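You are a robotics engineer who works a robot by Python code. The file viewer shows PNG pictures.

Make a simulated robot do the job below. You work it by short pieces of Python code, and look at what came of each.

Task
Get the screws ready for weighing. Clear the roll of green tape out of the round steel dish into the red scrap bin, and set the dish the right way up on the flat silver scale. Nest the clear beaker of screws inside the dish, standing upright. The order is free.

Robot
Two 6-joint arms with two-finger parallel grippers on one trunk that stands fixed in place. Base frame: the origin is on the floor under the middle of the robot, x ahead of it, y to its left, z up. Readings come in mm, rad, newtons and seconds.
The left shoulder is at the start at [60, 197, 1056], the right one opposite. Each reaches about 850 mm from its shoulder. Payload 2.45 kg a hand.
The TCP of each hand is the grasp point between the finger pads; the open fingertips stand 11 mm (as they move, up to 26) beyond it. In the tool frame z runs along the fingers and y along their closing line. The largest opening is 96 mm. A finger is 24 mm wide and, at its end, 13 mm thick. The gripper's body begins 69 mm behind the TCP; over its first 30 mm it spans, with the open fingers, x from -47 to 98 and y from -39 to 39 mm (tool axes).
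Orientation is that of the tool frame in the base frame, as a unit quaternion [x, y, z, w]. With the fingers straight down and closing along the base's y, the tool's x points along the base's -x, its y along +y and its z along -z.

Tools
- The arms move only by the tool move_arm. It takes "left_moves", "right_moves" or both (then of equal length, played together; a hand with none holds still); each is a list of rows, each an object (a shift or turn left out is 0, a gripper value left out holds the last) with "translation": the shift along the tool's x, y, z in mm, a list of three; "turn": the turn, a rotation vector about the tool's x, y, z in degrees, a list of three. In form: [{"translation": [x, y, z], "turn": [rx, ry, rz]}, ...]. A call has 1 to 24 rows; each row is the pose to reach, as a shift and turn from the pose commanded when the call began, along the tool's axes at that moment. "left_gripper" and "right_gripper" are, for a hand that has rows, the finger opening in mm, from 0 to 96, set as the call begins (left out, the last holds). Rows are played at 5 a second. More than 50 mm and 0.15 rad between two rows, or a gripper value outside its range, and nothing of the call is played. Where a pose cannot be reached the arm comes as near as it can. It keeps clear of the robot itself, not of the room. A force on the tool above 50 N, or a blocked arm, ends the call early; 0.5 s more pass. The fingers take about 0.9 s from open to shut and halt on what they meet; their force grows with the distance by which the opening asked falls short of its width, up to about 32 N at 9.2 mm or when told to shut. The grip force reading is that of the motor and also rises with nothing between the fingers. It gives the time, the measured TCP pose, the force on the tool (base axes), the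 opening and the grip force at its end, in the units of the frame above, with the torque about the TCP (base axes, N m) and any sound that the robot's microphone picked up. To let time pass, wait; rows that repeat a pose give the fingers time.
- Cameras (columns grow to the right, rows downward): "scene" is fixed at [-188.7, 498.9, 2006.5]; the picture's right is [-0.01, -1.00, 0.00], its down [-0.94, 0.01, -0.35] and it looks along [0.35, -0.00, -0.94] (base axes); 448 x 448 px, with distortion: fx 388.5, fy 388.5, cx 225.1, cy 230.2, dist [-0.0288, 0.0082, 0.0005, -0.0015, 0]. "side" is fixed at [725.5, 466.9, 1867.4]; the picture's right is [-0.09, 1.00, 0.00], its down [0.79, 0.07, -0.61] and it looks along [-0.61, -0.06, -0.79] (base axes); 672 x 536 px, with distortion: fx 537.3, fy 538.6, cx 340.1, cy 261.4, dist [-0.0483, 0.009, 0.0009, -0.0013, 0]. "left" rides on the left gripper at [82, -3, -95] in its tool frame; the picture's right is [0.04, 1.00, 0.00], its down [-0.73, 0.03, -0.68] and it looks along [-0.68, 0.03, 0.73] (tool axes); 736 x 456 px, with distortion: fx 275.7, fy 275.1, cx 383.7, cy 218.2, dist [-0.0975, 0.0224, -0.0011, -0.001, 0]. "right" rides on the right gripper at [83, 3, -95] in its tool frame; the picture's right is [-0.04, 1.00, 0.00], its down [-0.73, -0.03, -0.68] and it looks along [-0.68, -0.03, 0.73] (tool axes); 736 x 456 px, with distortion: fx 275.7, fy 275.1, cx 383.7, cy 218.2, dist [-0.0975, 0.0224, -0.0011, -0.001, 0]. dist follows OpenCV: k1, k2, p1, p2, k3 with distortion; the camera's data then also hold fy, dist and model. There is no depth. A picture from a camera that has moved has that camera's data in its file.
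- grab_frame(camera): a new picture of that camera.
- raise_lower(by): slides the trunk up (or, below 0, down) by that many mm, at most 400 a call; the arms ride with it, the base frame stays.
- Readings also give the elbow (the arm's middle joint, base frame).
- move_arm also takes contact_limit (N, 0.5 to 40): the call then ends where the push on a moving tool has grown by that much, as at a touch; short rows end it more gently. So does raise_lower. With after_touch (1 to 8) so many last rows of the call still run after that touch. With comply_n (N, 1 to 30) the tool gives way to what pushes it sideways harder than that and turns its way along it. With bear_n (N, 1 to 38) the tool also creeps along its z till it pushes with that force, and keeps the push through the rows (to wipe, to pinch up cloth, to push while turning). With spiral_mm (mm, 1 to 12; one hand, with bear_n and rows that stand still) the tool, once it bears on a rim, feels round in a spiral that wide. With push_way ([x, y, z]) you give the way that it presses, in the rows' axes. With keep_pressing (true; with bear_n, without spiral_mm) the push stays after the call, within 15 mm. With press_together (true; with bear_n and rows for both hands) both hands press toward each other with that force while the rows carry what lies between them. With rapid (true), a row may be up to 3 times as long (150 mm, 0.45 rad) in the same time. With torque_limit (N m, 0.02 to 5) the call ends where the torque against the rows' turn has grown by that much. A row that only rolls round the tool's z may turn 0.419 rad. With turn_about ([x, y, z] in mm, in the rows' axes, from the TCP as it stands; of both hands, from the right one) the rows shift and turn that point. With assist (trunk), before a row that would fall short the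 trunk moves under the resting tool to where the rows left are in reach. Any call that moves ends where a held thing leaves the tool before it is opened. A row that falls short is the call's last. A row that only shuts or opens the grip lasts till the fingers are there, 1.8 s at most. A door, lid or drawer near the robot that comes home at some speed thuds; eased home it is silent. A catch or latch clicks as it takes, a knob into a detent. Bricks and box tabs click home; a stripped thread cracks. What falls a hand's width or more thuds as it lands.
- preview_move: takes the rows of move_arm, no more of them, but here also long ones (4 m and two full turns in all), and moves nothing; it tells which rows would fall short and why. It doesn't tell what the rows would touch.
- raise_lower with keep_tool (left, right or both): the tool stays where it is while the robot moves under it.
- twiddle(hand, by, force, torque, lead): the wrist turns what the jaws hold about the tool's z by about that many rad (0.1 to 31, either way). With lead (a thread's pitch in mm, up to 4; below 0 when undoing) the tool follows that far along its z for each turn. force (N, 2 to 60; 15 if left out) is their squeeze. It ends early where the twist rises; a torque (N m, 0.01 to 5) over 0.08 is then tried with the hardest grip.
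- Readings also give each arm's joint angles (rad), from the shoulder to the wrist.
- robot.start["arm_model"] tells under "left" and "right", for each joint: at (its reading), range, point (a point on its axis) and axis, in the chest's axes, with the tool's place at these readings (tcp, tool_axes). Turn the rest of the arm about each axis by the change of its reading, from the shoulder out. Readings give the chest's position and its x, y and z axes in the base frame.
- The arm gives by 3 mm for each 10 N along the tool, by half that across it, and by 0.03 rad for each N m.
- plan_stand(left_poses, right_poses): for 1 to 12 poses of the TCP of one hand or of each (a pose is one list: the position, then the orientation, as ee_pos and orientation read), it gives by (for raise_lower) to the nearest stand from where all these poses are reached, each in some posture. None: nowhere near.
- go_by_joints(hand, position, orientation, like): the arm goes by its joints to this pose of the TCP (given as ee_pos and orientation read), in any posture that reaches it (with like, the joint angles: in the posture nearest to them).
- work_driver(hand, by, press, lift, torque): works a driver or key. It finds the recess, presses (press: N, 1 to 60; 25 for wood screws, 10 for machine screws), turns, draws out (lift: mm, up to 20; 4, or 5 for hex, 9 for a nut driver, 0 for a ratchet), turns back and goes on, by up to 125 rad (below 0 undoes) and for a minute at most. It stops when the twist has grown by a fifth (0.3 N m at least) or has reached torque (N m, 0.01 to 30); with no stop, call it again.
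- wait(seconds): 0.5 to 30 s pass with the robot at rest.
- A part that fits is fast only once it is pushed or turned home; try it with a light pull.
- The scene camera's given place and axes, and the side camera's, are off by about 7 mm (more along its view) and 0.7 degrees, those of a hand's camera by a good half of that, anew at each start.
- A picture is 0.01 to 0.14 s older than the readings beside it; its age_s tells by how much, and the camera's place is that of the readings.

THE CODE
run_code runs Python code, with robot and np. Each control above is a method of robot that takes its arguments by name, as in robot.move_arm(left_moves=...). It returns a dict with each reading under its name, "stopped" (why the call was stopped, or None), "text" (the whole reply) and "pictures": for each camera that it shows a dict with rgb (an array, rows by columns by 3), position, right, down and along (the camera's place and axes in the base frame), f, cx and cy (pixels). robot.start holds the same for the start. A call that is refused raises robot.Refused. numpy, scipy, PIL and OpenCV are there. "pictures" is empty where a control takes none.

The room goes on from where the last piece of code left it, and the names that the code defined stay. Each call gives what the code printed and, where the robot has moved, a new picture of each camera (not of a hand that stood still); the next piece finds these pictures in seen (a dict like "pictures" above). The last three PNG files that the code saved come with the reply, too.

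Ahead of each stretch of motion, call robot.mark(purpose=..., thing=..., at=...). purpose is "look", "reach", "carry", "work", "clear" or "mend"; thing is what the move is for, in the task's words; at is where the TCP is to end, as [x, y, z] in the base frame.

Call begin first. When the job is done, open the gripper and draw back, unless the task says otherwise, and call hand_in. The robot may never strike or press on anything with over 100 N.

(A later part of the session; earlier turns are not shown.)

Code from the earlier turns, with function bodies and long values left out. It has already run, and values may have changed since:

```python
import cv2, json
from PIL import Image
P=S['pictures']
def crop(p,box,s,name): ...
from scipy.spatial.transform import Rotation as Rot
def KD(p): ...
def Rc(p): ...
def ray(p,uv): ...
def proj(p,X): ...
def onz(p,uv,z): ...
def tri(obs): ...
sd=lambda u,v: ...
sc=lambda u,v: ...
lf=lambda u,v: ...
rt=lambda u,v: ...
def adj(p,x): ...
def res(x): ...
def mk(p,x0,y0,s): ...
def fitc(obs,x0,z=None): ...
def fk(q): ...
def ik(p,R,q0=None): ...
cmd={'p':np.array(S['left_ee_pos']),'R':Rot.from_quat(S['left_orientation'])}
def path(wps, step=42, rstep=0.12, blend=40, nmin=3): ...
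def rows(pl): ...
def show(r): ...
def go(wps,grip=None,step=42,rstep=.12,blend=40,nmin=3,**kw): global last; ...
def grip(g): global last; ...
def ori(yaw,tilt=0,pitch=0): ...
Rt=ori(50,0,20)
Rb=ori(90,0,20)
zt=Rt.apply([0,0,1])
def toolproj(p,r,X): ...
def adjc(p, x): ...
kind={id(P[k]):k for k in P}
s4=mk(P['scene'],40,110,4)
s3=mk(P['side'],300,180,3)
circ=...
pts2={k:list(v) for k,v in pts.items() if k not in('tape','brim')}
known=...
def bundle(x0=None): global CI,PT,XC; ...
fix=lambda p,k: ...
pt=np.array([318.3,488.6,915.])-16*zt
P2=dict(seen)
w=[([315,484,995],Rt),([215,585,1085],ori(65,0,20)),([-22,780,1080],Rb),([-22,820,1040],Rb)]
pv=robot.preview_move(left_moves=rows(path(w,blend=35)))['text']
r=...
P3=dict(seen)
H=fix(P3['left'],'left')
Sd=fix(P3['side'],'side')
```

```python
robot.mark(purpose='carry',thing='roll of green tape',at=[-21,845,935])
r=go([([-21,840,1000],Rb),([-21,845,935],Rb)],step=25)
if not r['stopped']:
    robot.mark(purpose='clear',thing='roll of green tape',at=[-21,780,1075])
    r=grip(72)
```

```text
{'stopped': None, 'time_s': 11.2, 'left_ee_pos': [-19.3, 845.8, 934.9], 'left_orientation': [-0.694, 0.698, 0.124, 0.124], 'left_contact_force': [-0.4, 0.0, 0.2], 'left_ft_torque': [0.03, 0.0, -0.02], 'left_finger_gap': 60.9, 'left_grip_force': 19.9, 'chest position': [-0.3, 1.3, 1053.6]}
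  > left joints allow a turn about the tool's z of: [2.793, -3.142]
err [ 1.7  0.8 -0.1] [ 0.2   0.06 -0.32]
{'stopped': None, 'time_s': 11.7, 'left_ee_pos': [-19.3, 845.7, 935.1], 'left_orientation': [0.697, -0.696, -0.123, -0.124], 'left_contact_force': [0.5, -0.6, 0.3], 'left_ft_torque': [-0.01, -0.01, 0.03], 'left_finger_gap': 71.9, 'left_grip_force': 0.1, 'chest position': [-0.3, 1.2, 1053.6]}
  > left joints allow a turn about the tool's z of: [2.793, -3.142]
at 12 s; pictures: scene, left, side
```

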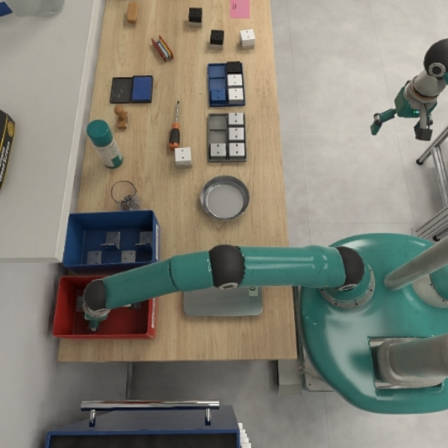

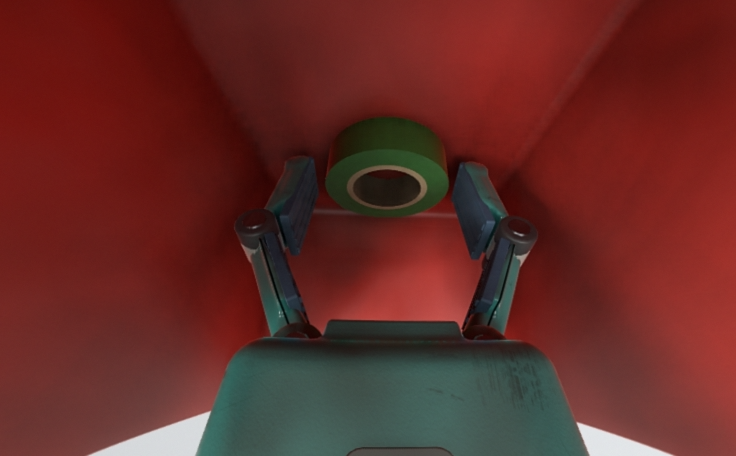

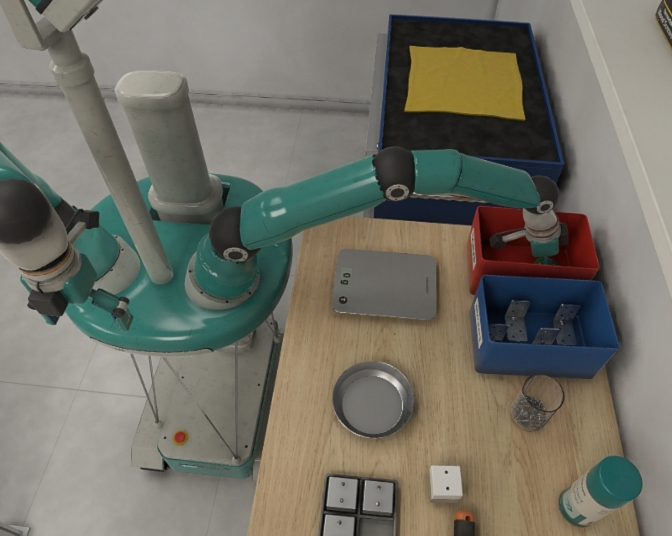

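```python
def overlay(p,circs,box,s,name):
    im=np.array(Image.fromarray(p['rgb']).crop(box).resize((int((box[2]-box[0])*s),int((box[3]-box[1])*s)),Image.BICUBIC))
    t=np.linspace(0,2*np.pi,72,endpoint=False)
    for cx,cy,R_,z in circs:
        for u,v in (proj(p,np.c_[cx+R_*np.cos(t),cy+R_*np.sin(t),z+0*t])-box[:2]+.5)*s: 
            if abs(u)<5e3 and abs(v)<5e3: cv2.circle(im,(int(u),int(v)),1,(255,0,0),-1)
    Image.fromarray(im).save(name)
overlay(fix(P2['left'],'left'),[CI['rim'],CI['mid'],CI['floor'],CI['beaker']],(200,30,600,370),3.2,'a.png')
overlay(fix(seen['side'],'side'),[CI['rim'],CI['mid'],CI['floor']],(322,350,426,448),9,'b.png')
```

```text
at 12 s; pictures: a.png, b.png
```

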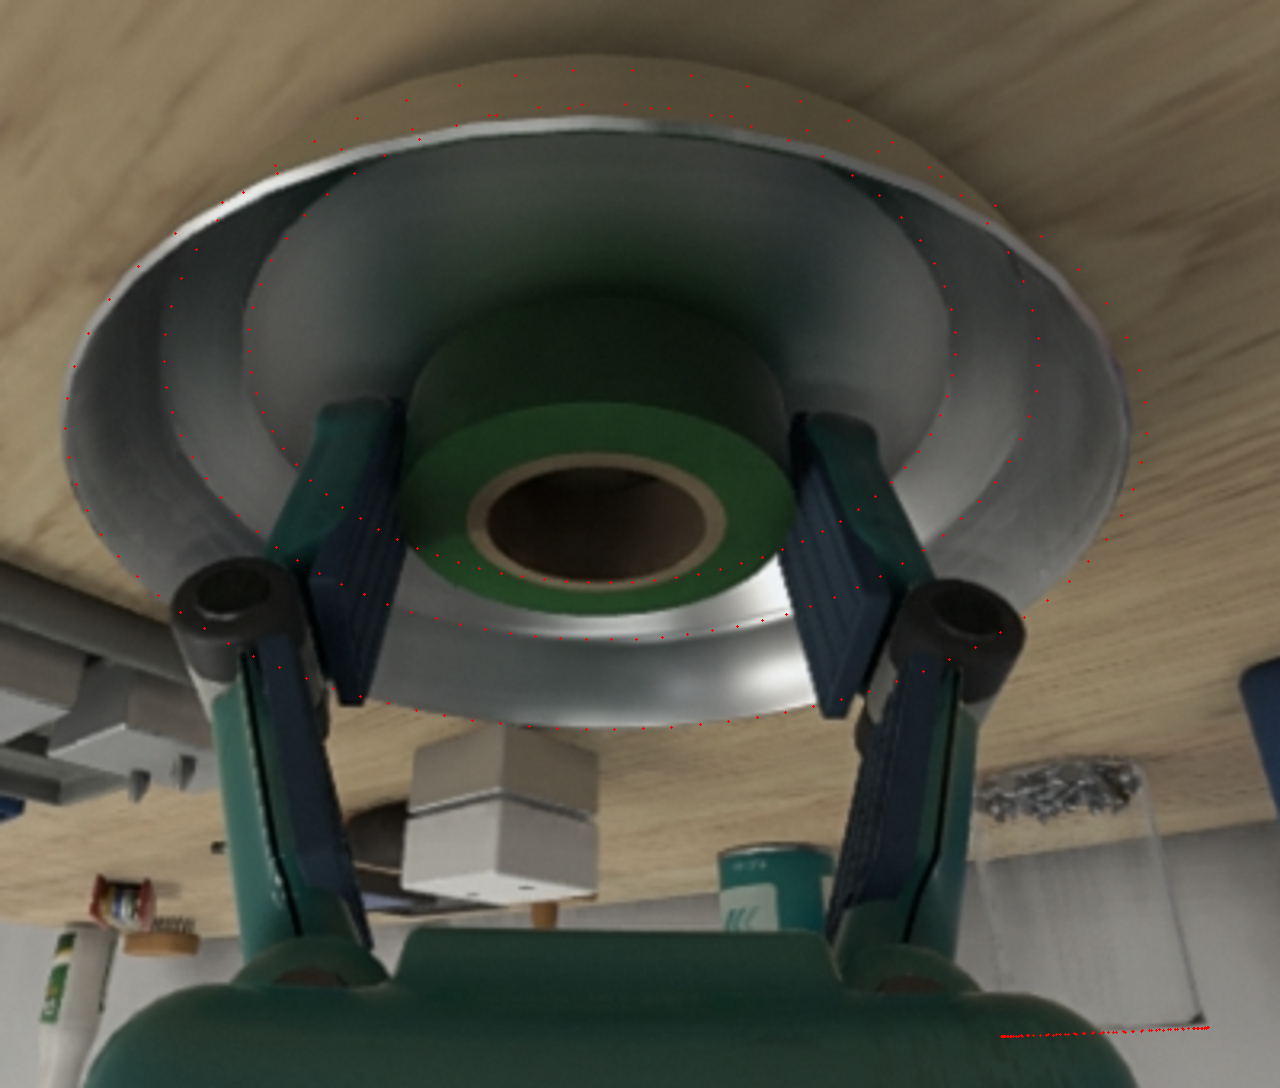

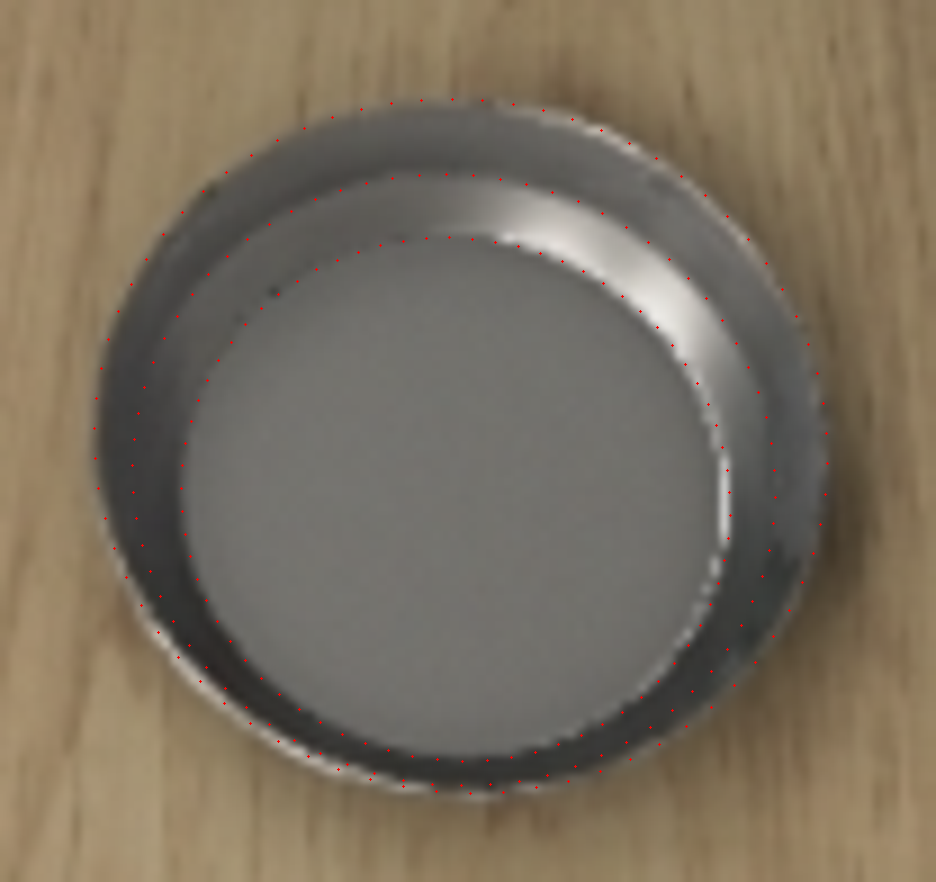

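```python
Rd=ori(90,20,0);zd=Rd.apply([0,0,1]);pd=np.array([318+67.6,488,911.5])-24.5*zd
robot.mark(purpose='clear',thing='roll of green tape',at=[-21,795,1075])
r=go([([-21,838,1000],Rb),([-21,795,1075],Rb)],step=38)
if not r['stopped']:
    w=[([200,610,1095],ori(90,8,10)),(pd-95*zd,Rd),(pd-42*zd,Rd)]
    pv=robot.preview_move(left_moves=rows(path(w)))['text'];print(pv)
    if 'every row' in pv:
        robot.mark(purpose='reach',thing='round steel dish',at=[float(x) for x in pd.round()])
        r=go(w,grip=15)
```

```text
{'stopped': None, 'time_s': 13.5, 'left_ee_pos': [-20.4, 794.6, 1074.8], 'left_orientation': [0.697, -0.696, -0.122, -0.124], 'left_contact_force': [0.0, 0.0, 0.1], 'left_ft_torque': [0.01, -0.06, -0.01], 'left_finger_gap': 72.6, 'left_grip_force': 0.0, 'chest position': [-0.3, 1.2, 1053.6]}
  > left joints allow a turn about the tool's z of: [2.793, -3.142]
err [ 0.6 -0.4 -0.2] [ 0.03 -0.17  0.05]
every row is in reach
{'stopped': None, 'time_s': 17.5, 'left_ee_pos': [408.7, 488.5, 975.0], 'left_orientation': [-0.695, 0.697, 0.124, -0.125], 'left_contact_force': [-0.1, -1.3, 0.3], 'left_ft_torque': [0.0, 0.03, -0.02], 'left_finger_gap': 14.5, 'left_grip_force': 0.0, 'chest position': [0.1, 1.3, 1053.6]}
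  > left joints allow a turn about the tool's z of: [4.189, -1.745]
err [0.4 0.5 1. ] [-0.11  0.28 -0.15]
at 18 s; pictures: scene, left, side
```

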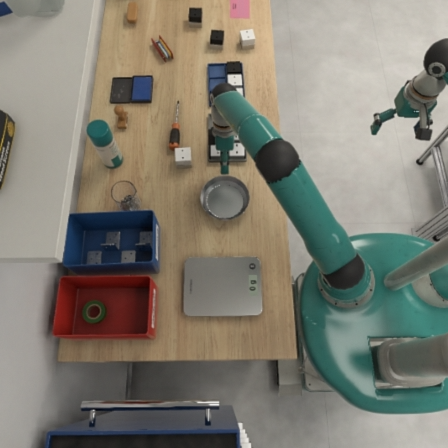

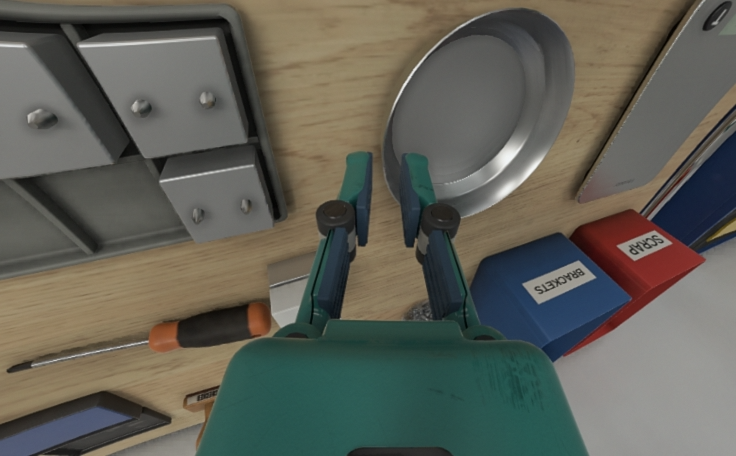

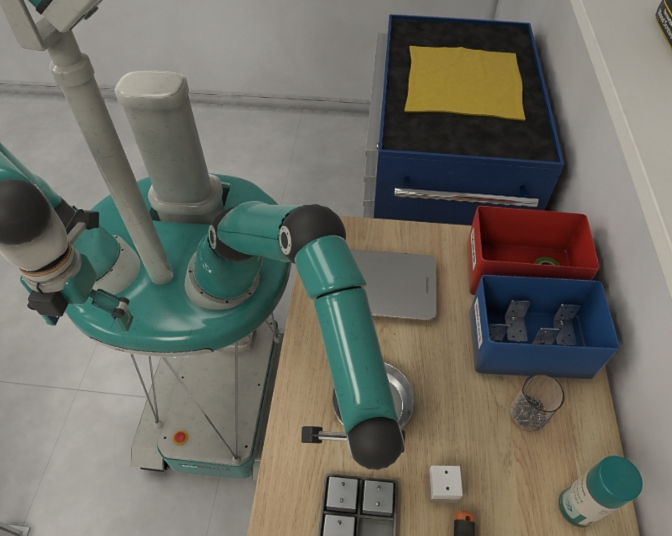

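```python
P4=dict(seen);r4=r;H=fix(P4['left'],'left')
overlay(H,[CI['rim'],CI['mid'],CI['floor']],(310,0,600,260),4,'a.png')
for e in (22,24,26):print(e,((toolproj(H,r,[[11.5,-7.3,e],[11.5,7.3,e],[-11.5,-7.3,e],[-11.5,7.3,e]])-[310,0]+.5)*4).tolist())
print(proj(H,[PT['A1'],PT['A2'],PT['B1'],PT['B2'],PT['tare']]).round())
```

```text
22 [[238.79999999999995, 643.6], [354.0, 647.6], [238.0, 786.4], [342.0, 789.6]]
24 [[239.20000000000005, 635.6], [353.20000000000005, 639.6], [238.4000000000001, 777.6], [341.5999999999999, 780.8]]
26 [[240.0, 627.6], [352.79999999999995, 631.6], [238.79999999999995, 769.2], [340.79999999999995, 772.4]]
[[209. 103.]
 [145. 111.]
 [247. 206.]
 [200. 214.]
 [709.  20.]]
at 18 s; pictures: a.png
```

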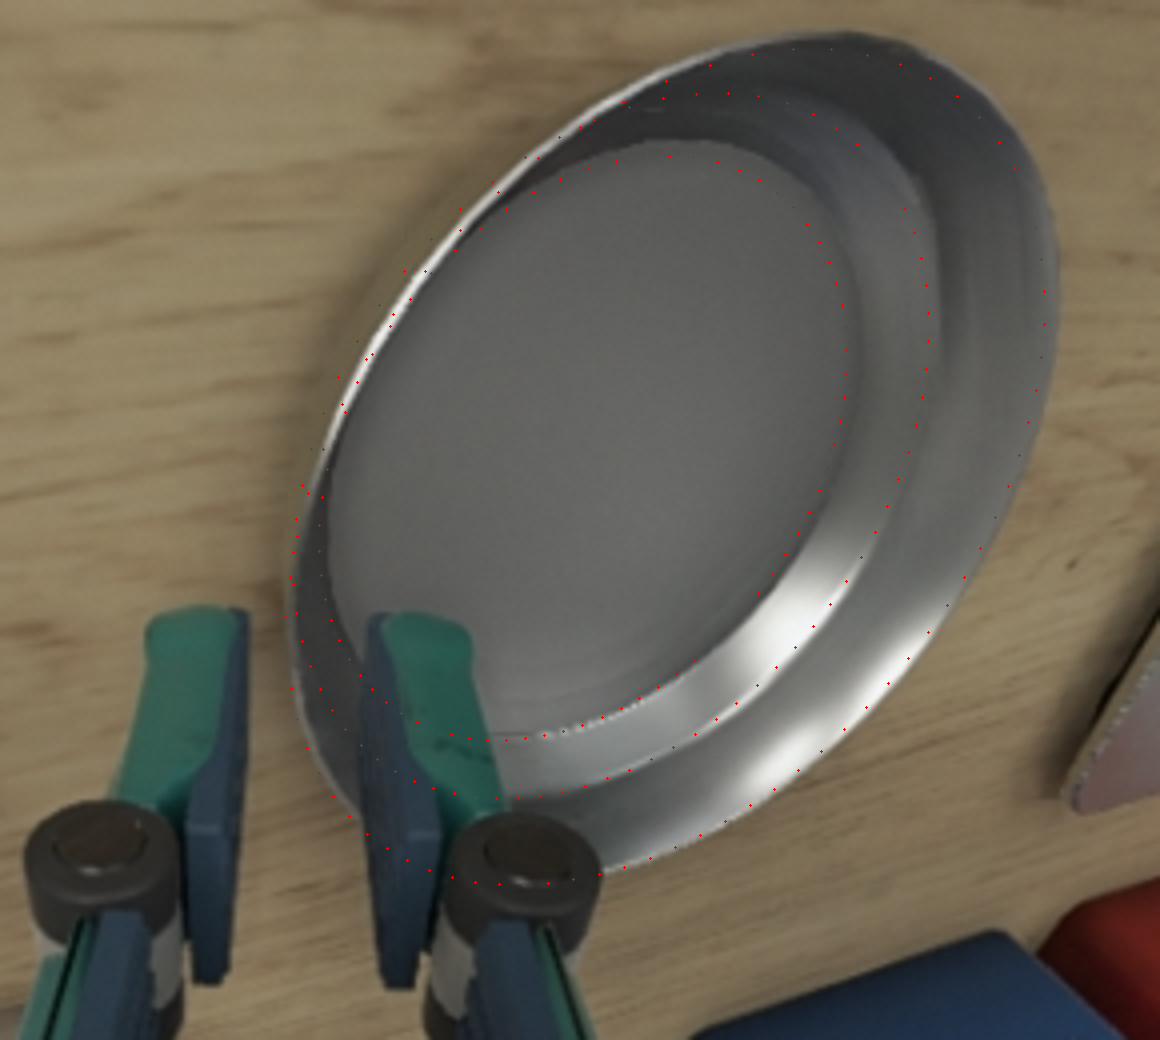

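```python
kind[id(P4['left'])]='left';kind[id(P2['left'])]='left'
g4=mk(P4['left'],310,0,4);g2=mk(P2['left'],200,30,3.2)
circ['rim'][0].extend(g4([(287,600),(325,440),(420,268),(600,103),(830,30),(990,90),(1061,270),(1020,480),(900,680),(700,838),(312,750)])+g2([(62,420),(110,296),(260,183),(600,115),(900,172),(1070,285),(1131,420),(1085,560),(600,729),(110,560)]))
circ['floor'][0].extend(g4([(680,139),(810,195),(861,340),(815,520),(700,660),(560,733),(329,520),(560,175)])+g2([(243,340),(948,350),(300,215),(900,222),(895,480)]))
circ['mid'][0].extend(g4([(940,280),(900,485),(810,635),(660,752),(540,795)])+g2([(163,360),(1030,360),(620,642),(215,495),(985,495)]))
for k,uv in zip(['A1','A2','B1','B2','tare'],[(208,99),(141,107),(246,206),(197,215),(717,17)]):
    if k=='tare':pts2[k].append((P4['left'],uv))
known+=[(o,Rot.from_quat(r4['left_orientation']).apply(X)+r4['left_ee_pos'],1.) for o,X in zip(g4([(249,610),(369,614)]),[[11.5,-7.3,25.7],[11.5,7.3,25.7]])]
bundle();H=fix(P4['left'],'left')
for e in (24,26):print(e,((toolproj(H,r,[[11.5,-7.3,e],[11.5,7.3,e]])-[310,0]+.5)*4).tolist())
print(fitc([(H,uv) for p,uv in circ['rim'][0] if p is P4['left']],[318,488,75,929],z=930))
```

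```text
117.88891087106167 315
[[-0.09 -1.19  2.04 -0.39  0.4   0.2 ]
 [ 1.42 -0.38  2.21 -0.11 -0.25 -0.08]
 [-1.68  4.09 -5.06 -0.13  0.14  0.07]
 [-2.21 -1.47 -0.87 -0.06 -0.11 -0.27]]
c1 [446.4 616.2 950. ]
c2 [472.2 618.  950.1]
A1 [476.1 446.5 930.6]
A2 [502.1 446.5 930.5]
tare [103.4 410.9 921.4]
r1 [ -94.   683.7 1026.3]
r2 [ -93.6  913.5 1026.5]
r3 [  53.1  913.3 1026.8]
r4 [  53.1  682.7 1026.6]
b1 [  91.1  680.6 1026.7]
b2 [  83.1  912.  1026.8]
b3 [ 229.3  914.1 1026.7]
b4 [ 236.9  685.6 1026.4]
rim [318.6 487.   75.1 930.5]
floor [318.8 487.   57.4 902. ]
mid [318.7 486.7  66.6 911.9]
tape [318.6 487.   31.2 923.6]
beaker [309.5 778.9  35.  995.1]
24 [[249.20000000000005, 626.8], [362.4000000000001, 630.8]]
26 [[249.5999999999999, 619.2], [361.5999999999999, 623.2]]
(array([318. , 487.6,  76.2]), np.float64(0.23))
at 18 s; pictures: none, as the robot has not moved
```

```python
pd=np.array([318.6+67.3,487,912.5])-25*zd
robot.mark(purpose='reach',thing='round steel dish',at=[float(x) for x in pd.round()])
r=go([(pd,Rd)],step=15)
if not r['stopped'] and np.linalg.norm(r['left_contact_force'])<3: r=grip(0)
```

```text
{'stopped': None, 'time_s': 19.1, 'left_ee_pos': [394.3, 486.4, 935.9], 'left_orientation': [-0.695, 0.697, 0.123, -0.124], 'left_contact_force': [-0.1, 0.3, 0.7], 'left_ft_torque': [-0.03, -0.04, 0.02], 'left_finger_gap': 14.5, 'left_grip_force': 0.2, 'chest position': [0.1, 1.2, 1053.6]}
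  > left joints allow a turn about the tool's z of: [4.189, -1.745]
err [-0.2 -0.6 -0.1] [-0.11  0.12 -0.15]
{'stopped': None, 'time_s': 19.8, 'left_ee_pos': [394.4, 486.7, 936.0], 'left_orientation': [-0.695, 0.697, 0.123, -0.124], 'left_contact_force': [0.1, 0.2, -0.8], 'left_ft_torque': [-0.02, -0.04, -0.02], 'left_finger_gap': 2.7, 'left_grip_force': 29.4, 'chest position': [0.1, 1.3, 1053.6]}
  > left joints allow a turn about the tool's z of: [4.189, -1.745]
at 20 s; pictures: scene, left, side
```

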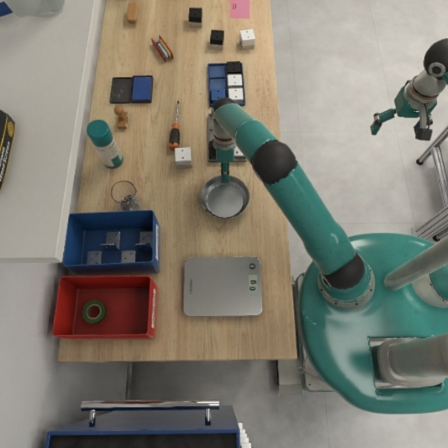

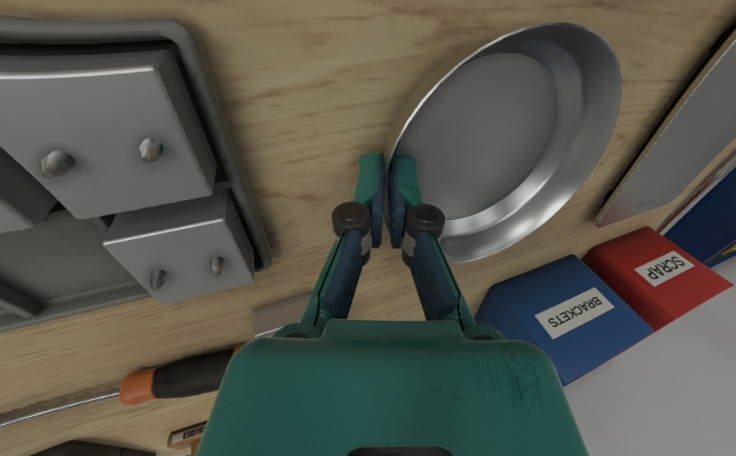

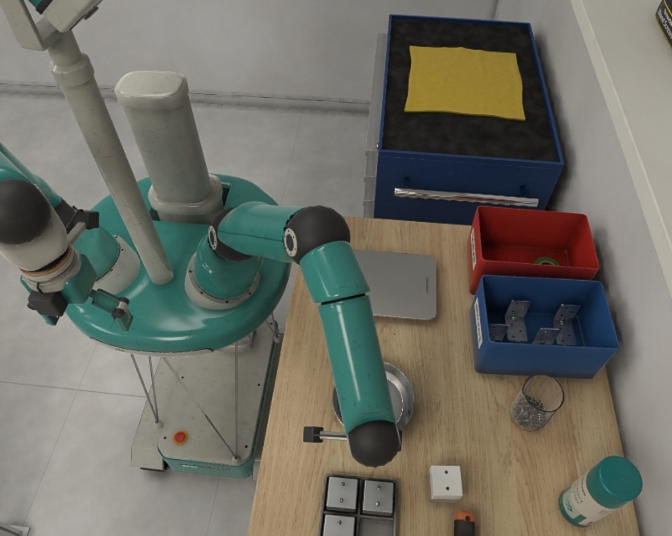

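```python
P5=dict(seen);r5=r
Sc=fix(P['scene'],'scene');Sd=fix(P['side'],'side')
print([onz(Sc,o[1],921).round()[:2] for o in s4([(578,700),(888,700),(730,588),(730,824),(835,700)])],[onz(Sd,o[1],921).round()[:2] for o in s3([(410,320),(97,370),(250,408),(260,215)])])
off=pd-np.array([318.6,487,900.5]);ps=np.array([49,508,921.])+off
robot.mark(purpose='carry',thing='round steel dish',at=[float(x) for x in ps.round()])
r=go([(pd+[0,0,45],Rd),(pd+[-70,6,62],Rd)],step=22,blend=25)
```

```text
[array([ 51., 605.]), array([ 48., 386.]), array([132., 497.]), array([-37., 499.]), array([ 49., 424.])] [array([ 51., 608.]), array([114., 390.]), array([135., 497.]), array([-35., 497.])]
{'stopped': None, 'time_s': 21.8, 'left_ee_pos': [325.8, 491.8, 997.7], 'left_orientation': [-0.695, 0.698, 0.123, -0.123], 'left_contact_force': [-0.6, -0.5, -1.7], 'left_ft_torque': [0.01, -0.02, 0.0], 'left_finger_gap': 2.7, 'left_grip_force': 28.6, 'chest position': [-0.0, 1.3, 1053.6]}
  > left joints allow a turn about the tool's z of: [4.189, -1.745]
err [ 1.3 -1.2 -0.3] [-0.04  0.03 -0.24]
at 22 s; pictures: scene, left, side
```

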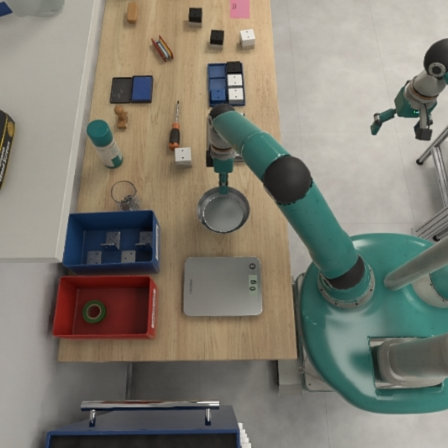

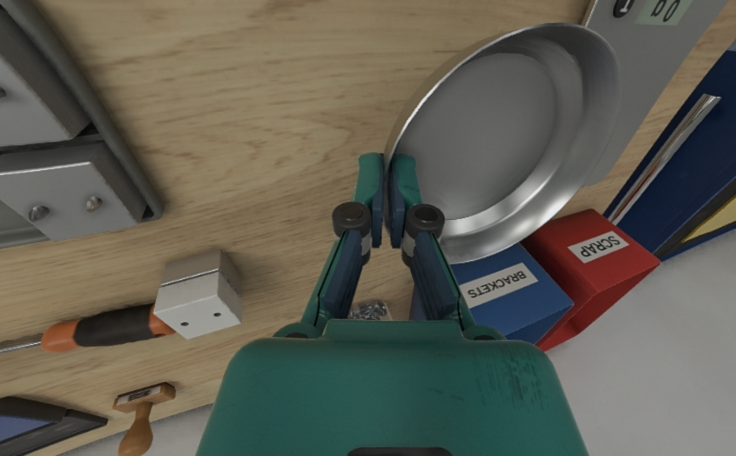

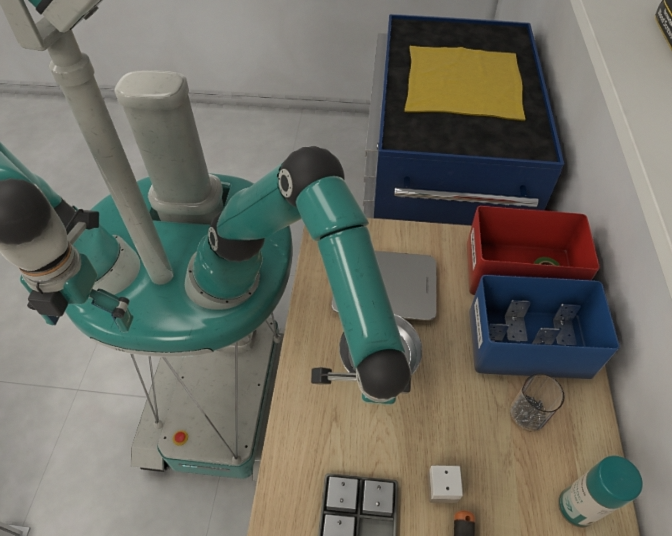

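```python
overlay(fix(P5['left'],'left'),[CI['rim'],CI['mid'],CI['floor']],(350,0,650,280),3.6,'a.png')
robot.mark(purpose='carry',thing='round steel dish',at=[float(x) for x in ps.round()])
r=go([(ps+[8,0,40],Rd),(ps+[0,0,12],Rd)],step=30,blend=25)
```

```text
{'stopped': None, 'time_s': 24.1, 'left_ee_pos': [124.8, 507.4, 967.6], 'left_orientation': [-0.696, 0.697, 0.122, -0.124], 'left_contact_force': [0.8, -0.6, -1.9], 'left_ft_torque': [0.0, -0.04, -0.01], 'left_finger_gap': 2.7, 'left_grip_force': 29.6, 'chest position': [-0.1, 1.3, 1053.6]}
  > left joints allow a turn about the tool's z of: [3.84, -2.094]
err [-0.1 -0.6 -0.9] [-0.17  0.03 -0.05]
at 24 s; pictures: scene, left, side, a.png
```

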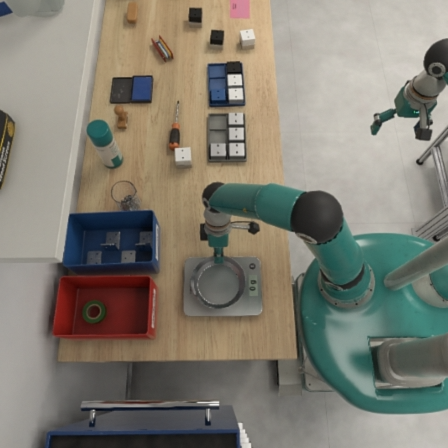

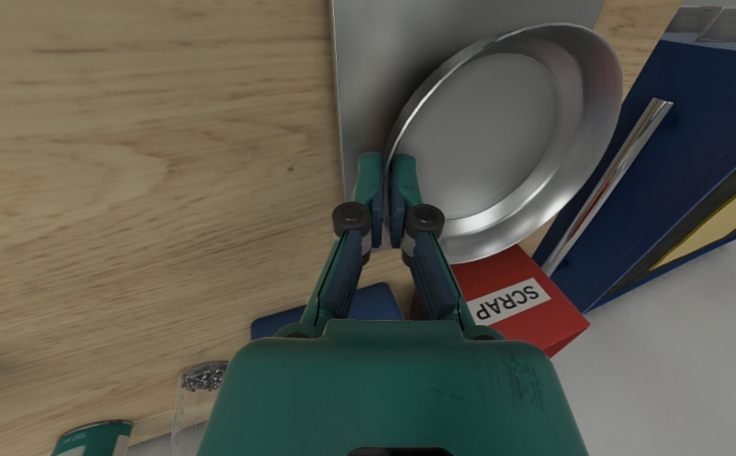

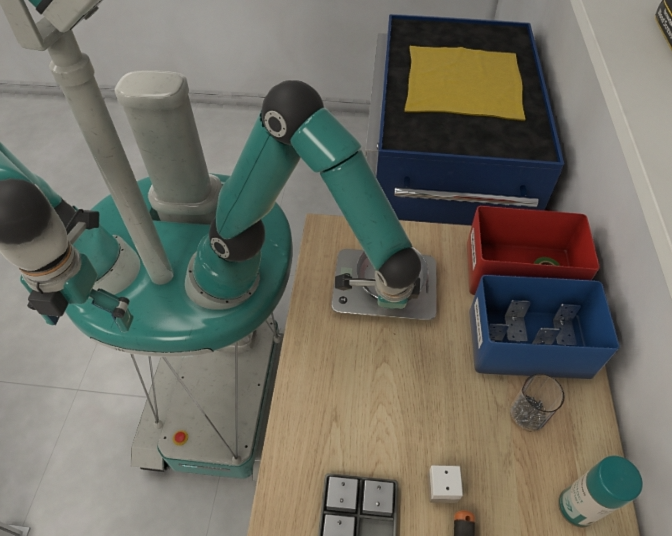

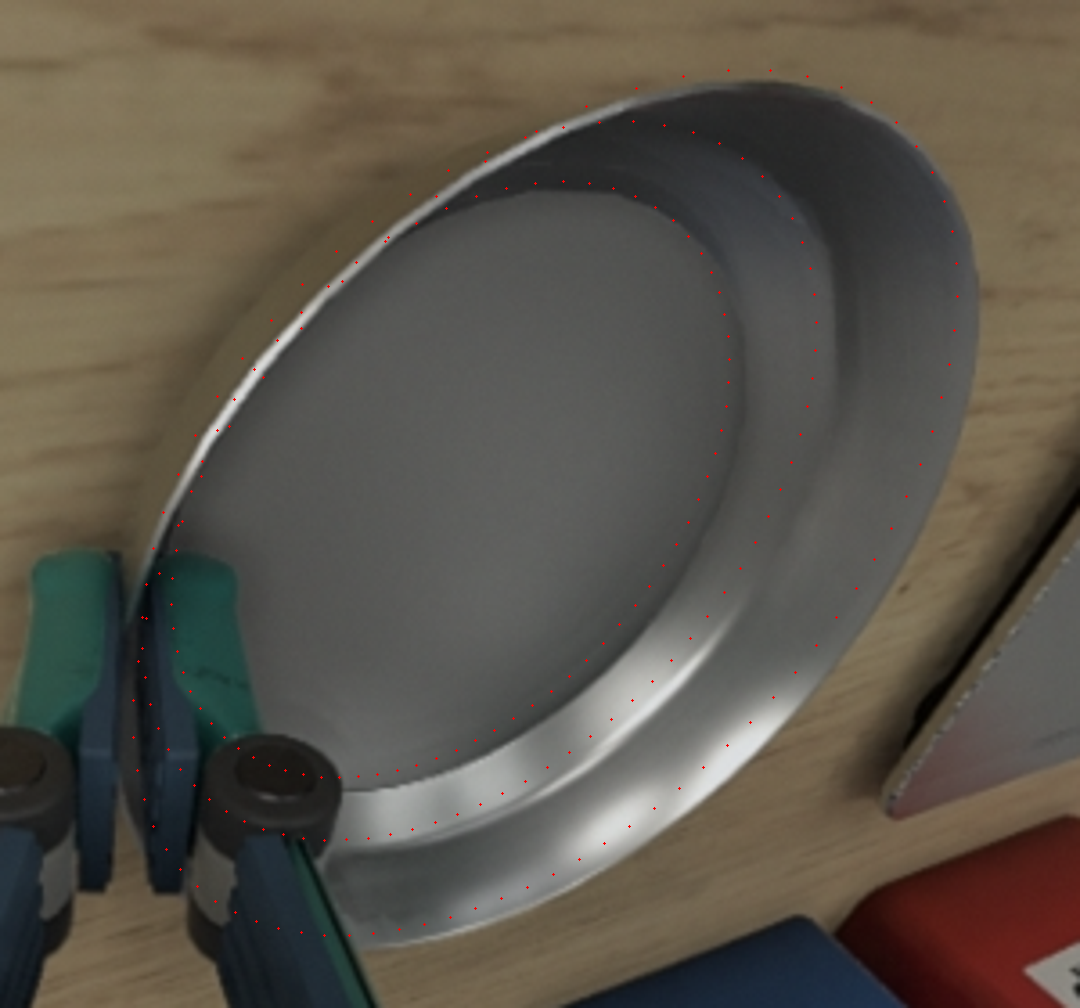

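```python
robot.mark(purpose='carry',thing='round steel dish',at=[float(x) for x in ps.round()])
r=go([(ps+[0,0,-6],Rd)],step=2.5,contact_limit=3)
crop(r['pictures']['scene'] if 'scene' in r['pictures'] else robot.grab_frame(camera='scene')['pictures']['scene'],(170,235,280,330),9,'a.png')
```

```text
{'stopped': "stopped in row 10 (left hand): the force on the tool changed by as much as was asked; the commanded pose now lies on the row's line, as far along as the tool got", 'time_s': 26.6, 'left_ee_pos': [124.7, 507.0, 952.3], 'left_orientation': [-0.695, 0.698, 0.123, -0.123], 'left_contact_force': [0.8, -0.6, 1.2], 'left_ft_torque': [0.0, -0.02, -0.04], 'left_finger_gap': 2.7, 'left_grip_force': 29.0, 'chest position': [-0.1, 1.1, 1053.6]}
  > left joints allow a turn about the tool's z of: [3.84, -2.094]
  > stopped in row 10 (left hand): the force on the tool changed by as much as was asked; the commanded pose now lies on the row's line, as far along as the tool got
err [0. 0. 0.] [0. 0. 0.]
at 27 s; pictures: scene, left, side, a.png
```

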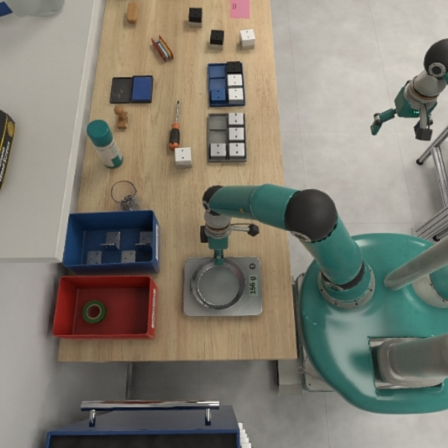

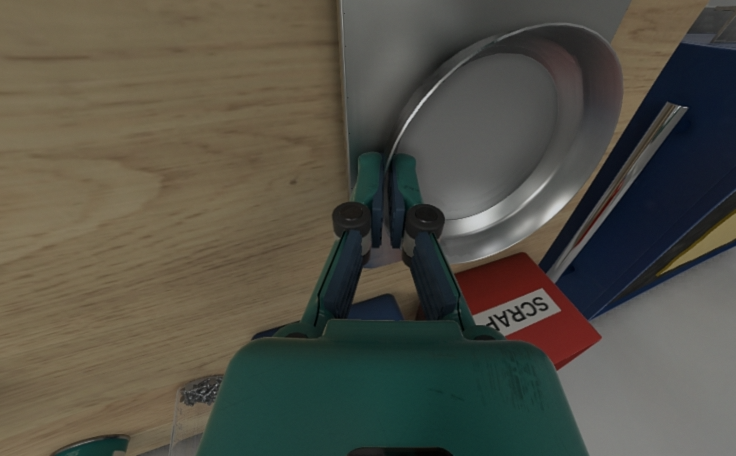

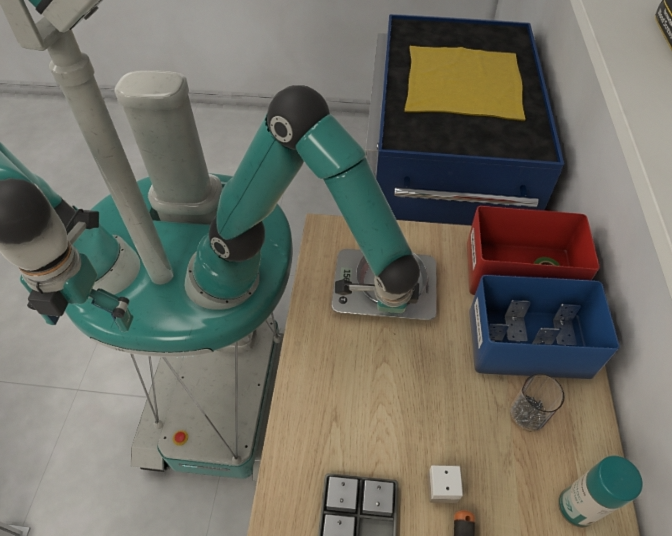

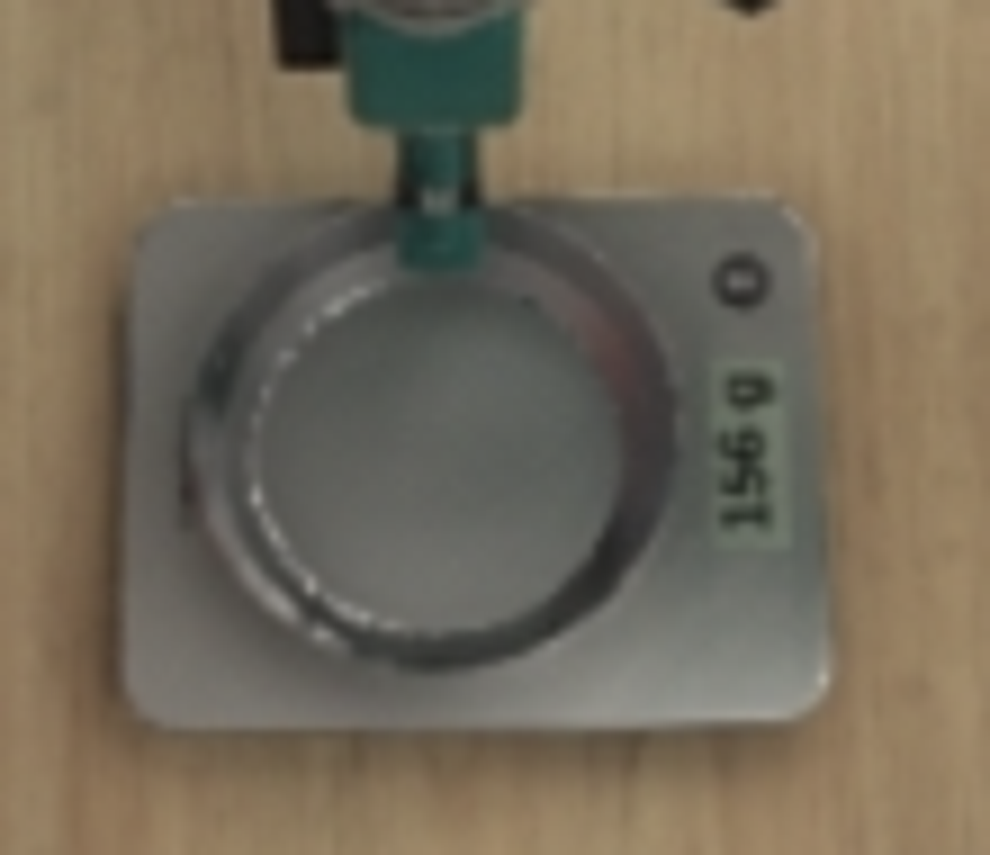

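```python
p0=cmd['p'].copy()
robot.mark(purpose='clear',thing='round steel dish',at=[float(x) for x in (p0-55*zd).round()])
r=grip(14)
r=go([(p0-55*zd,Rd)],step=28)
P6=r['pictures'];r6=r
Rk=ori(97,0,20);zk=Rk.apply([0,0,1]);pk=np.array([309.5,779.5,974.])
if not r['stopped']:
    w=[([310,610,1085],ori(95,6,14)),(pk-120*zk,Rk),(pk-62*zk,Rk)]
    pv=robot.preview_move(left_moves=rows(path(w)+[(pk,Rk)]))['text'];print(pv)
    if 'every row' in pv:
        robot.mark(purpose='reach',thing='clear beaker of screws',at=[float(x) for x in pk.round()])
        r=go(w,grip=84)
```

```text
{'stopped': None, 'time_s': 27.2, 'left_ee_pos': [124.4, 507.0, 952.3], 'left_orientation': [-0.695, 0.697, 0.123, -0.123], 'left_contact_force': [-0.5, -0.6, -0.2], 'left_ft_torque': [0.02, 0.02, -0.01], 'left_finger_gap': 13.8, 'left_grip_force': 0.0, 'chest position': [-0.2, 1.3, 1053.6]}
  > left joints allow a turn about the tool's z of: [3.84, -2.094]
{'stopped': None, 'time_s': 28.6, 'left_ee_pos': [144.4, 507.5, 1003.7], 'left_orientation': [-0.695, 0.698, 0.122, -0.124], 'left_contact_force': [0.3, -0.8, 0.5], 'left_ft_torque': [0.0, 0.03, -0.01], 'left_finger_gap': 13.8, 'left_grip_force': 0.0, 'chest position': [-0.1, 1.3, 1053.6]}
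  > left joints allow a turn about the tool's z of: [3.84, -2.094]
err [ 0.9  0.5 -0.3] [-0.2   0.03 -0.21]
every row is in reach
{'stopped': None, 'time_s': 31.6, 'left_ee_pos': [312.1, 759.0, 1034.4], 'left_orientation': [0.738, -0.652, -0.13, -0.115], 'left_contact_force': [-0.1, 0.6, -0.2], 'left_ft_torque': [-0.04, 0.01, -0.02], 'left_finger_gap': 83.9, 'left_grip_force': 0.0, 'chest position': [-0.1, 1.2, 1053.6]}
  > left joints allow a turn about the tool's z of: [3.665, -2.094]
err [0.  0.5 2.1] [-0.01 -0.01  0.08]
at 32 s; pictures: scene, left, side
```

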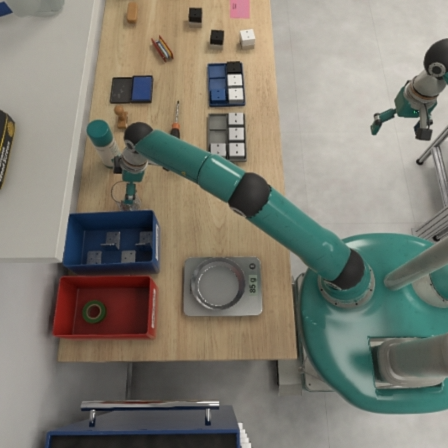

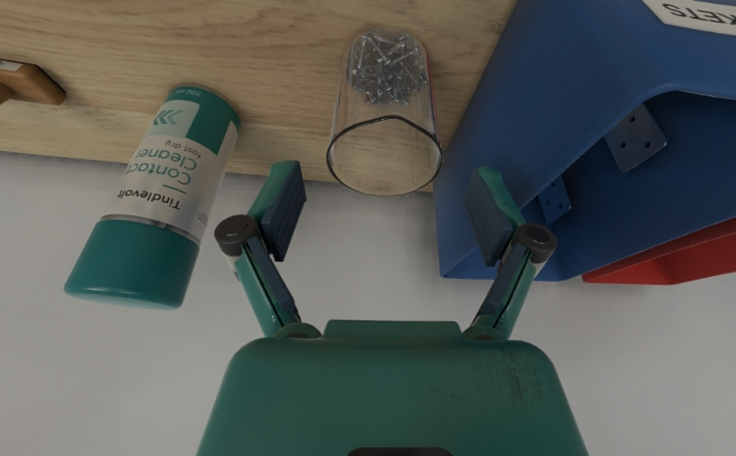

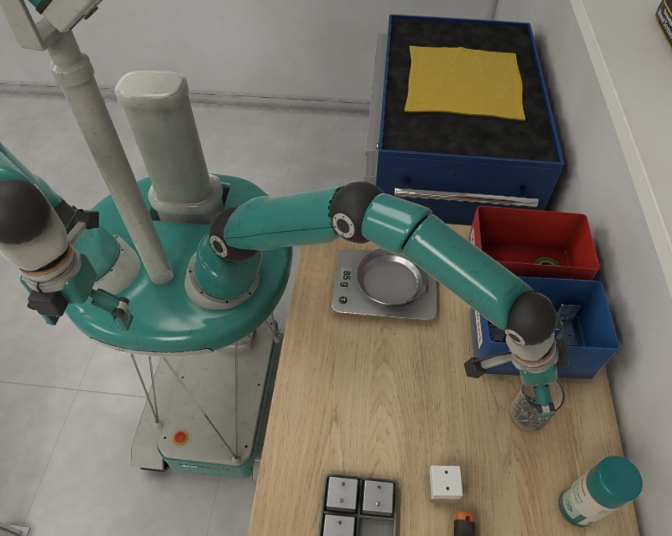

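```python
P7=dict(seen);r7=r;H=fix(P7['left'],'left')
overlay(H,[CI['beaker'],[*CI['beaker'][:2],33,901]],(300,10,480,210),5,'a.png')
overlay(fix(P7['side'],'side'),[[48.5,508,75,947.5],[48.5,508,57.4,919]],(322,230,452,330),8,'b.png')
overlay(fix(P7['scene'],'scene'),[[48.5,508,75,947.5],[48.5,508,57.4,919]],(170,240,280,330),9,'c.png')
print([onz(H,uv,1026.6).round() for uv in [(650,92),(600,138),(560,175),(441,276)]])
```

```text
[array([ 238.,  687., 1027.]), array([ 237.,  708., 1027.]), array([ 235.,  733., 1027.]), array([ 231.,  907., 1027.])]
at 32 s; pictures: a.png, b.png, c.png
```

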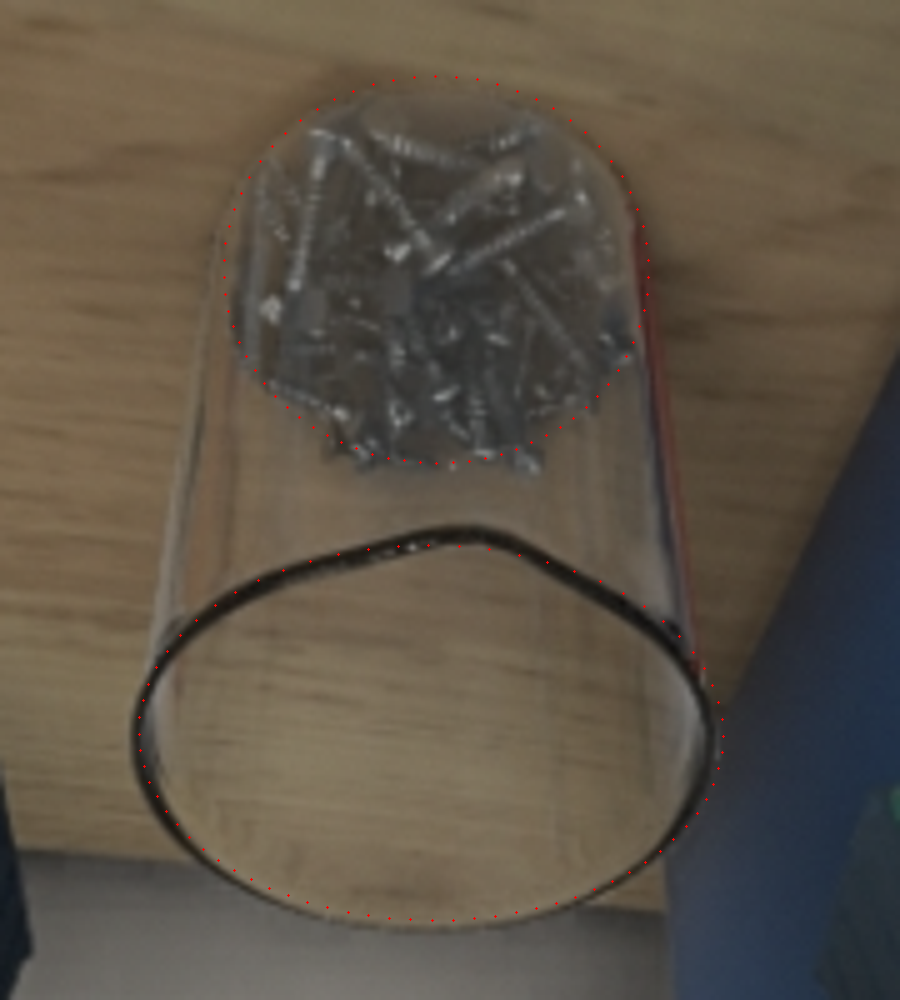

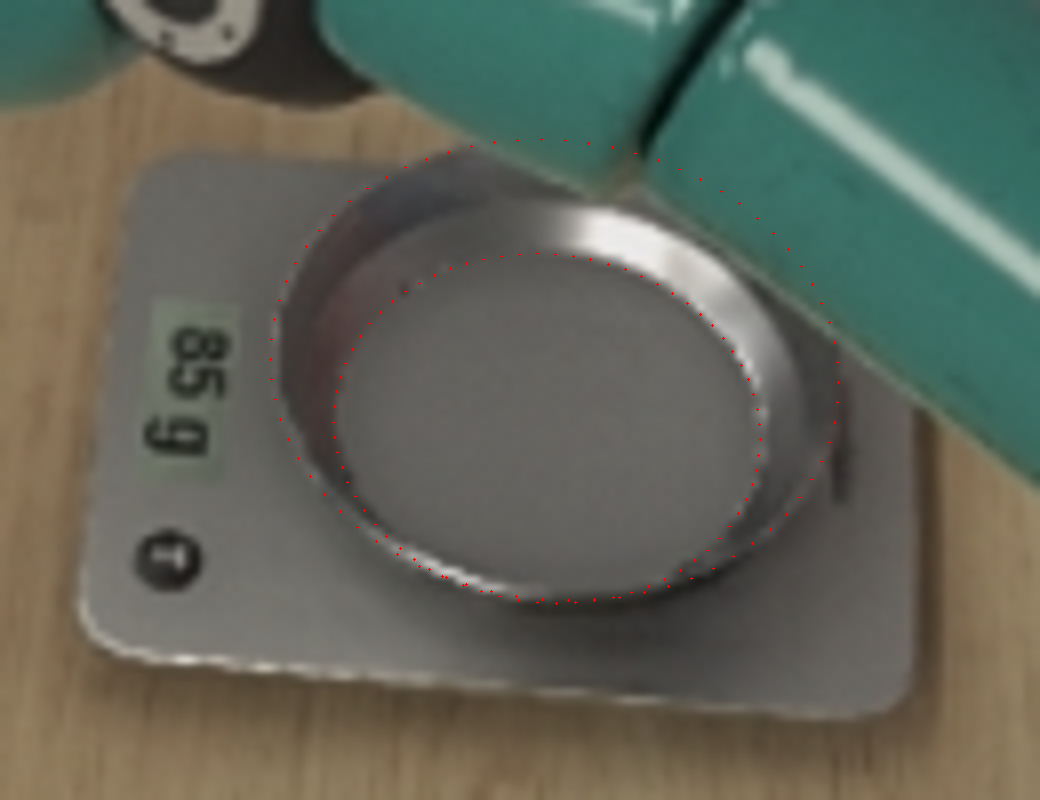

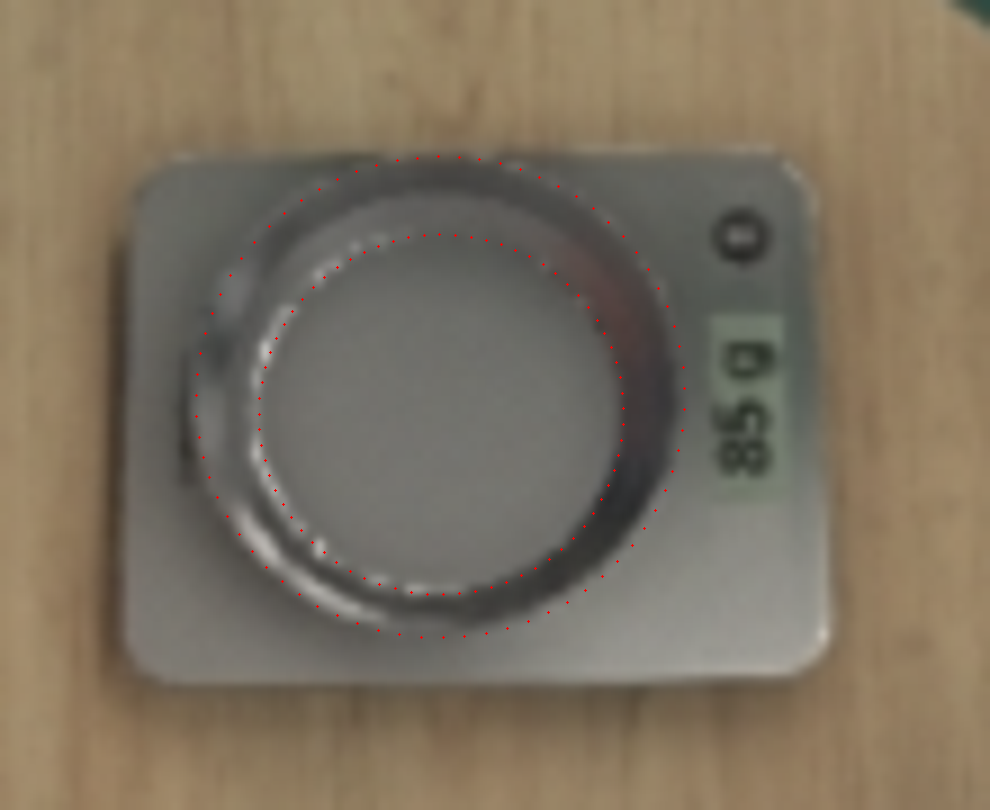

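```python
pk=np.array([310.3,780,974.])
robot.mark(purpose='reach',thing='clear beaker of screws',at=[float(x) for x in pk.round()])
r=go([(pk,Rk)],step=18)
if not r['stopped'] and np.linalg.norm(r['left_contact_force'])<3: r=grip(59)
```

```text
{'stopped': None, 'time_s': 33.3, 'left_ee_pos': [310.3, 780.7, 974.4], 'left_orientation': [0.738, -0.652, -0.13, -0.115], 'left_contact_force': [-0.1, -0.3, -1.1], 'left_ft_torque': [0.04, -0.05, -0.01], 'left_finger_gap': 83.9, 'left_grip_force': 0.1, 'chest position': [-0.1, 1.3, 1053.6]}
  > left joints allow a turn about the tool's z of: [3.665, -2.094]
err [0.  0.7 0.4] [-0.01 -0.01  0.08]
{'stopped': None, 'time_s': 34.1, 'left_ee_pos': [308.9, 781.3, 975.8], 'left_orientation': [0.738, -0.652, -0.13, -0.115], 'left_contact_force': [0.4, 0.6, 0.3], 'left_ft_torque': [0.03, 0.05, 0.01], 'left_finger_gap': 69.4, 'left_grip_force': 31.8, 'chest position': [-0.1, 1.2, 1053.6]}
  > left joints allow a turn about the tool's z of: [3.665, -2.094]
at 34 s; pictures: scene, left, side
```

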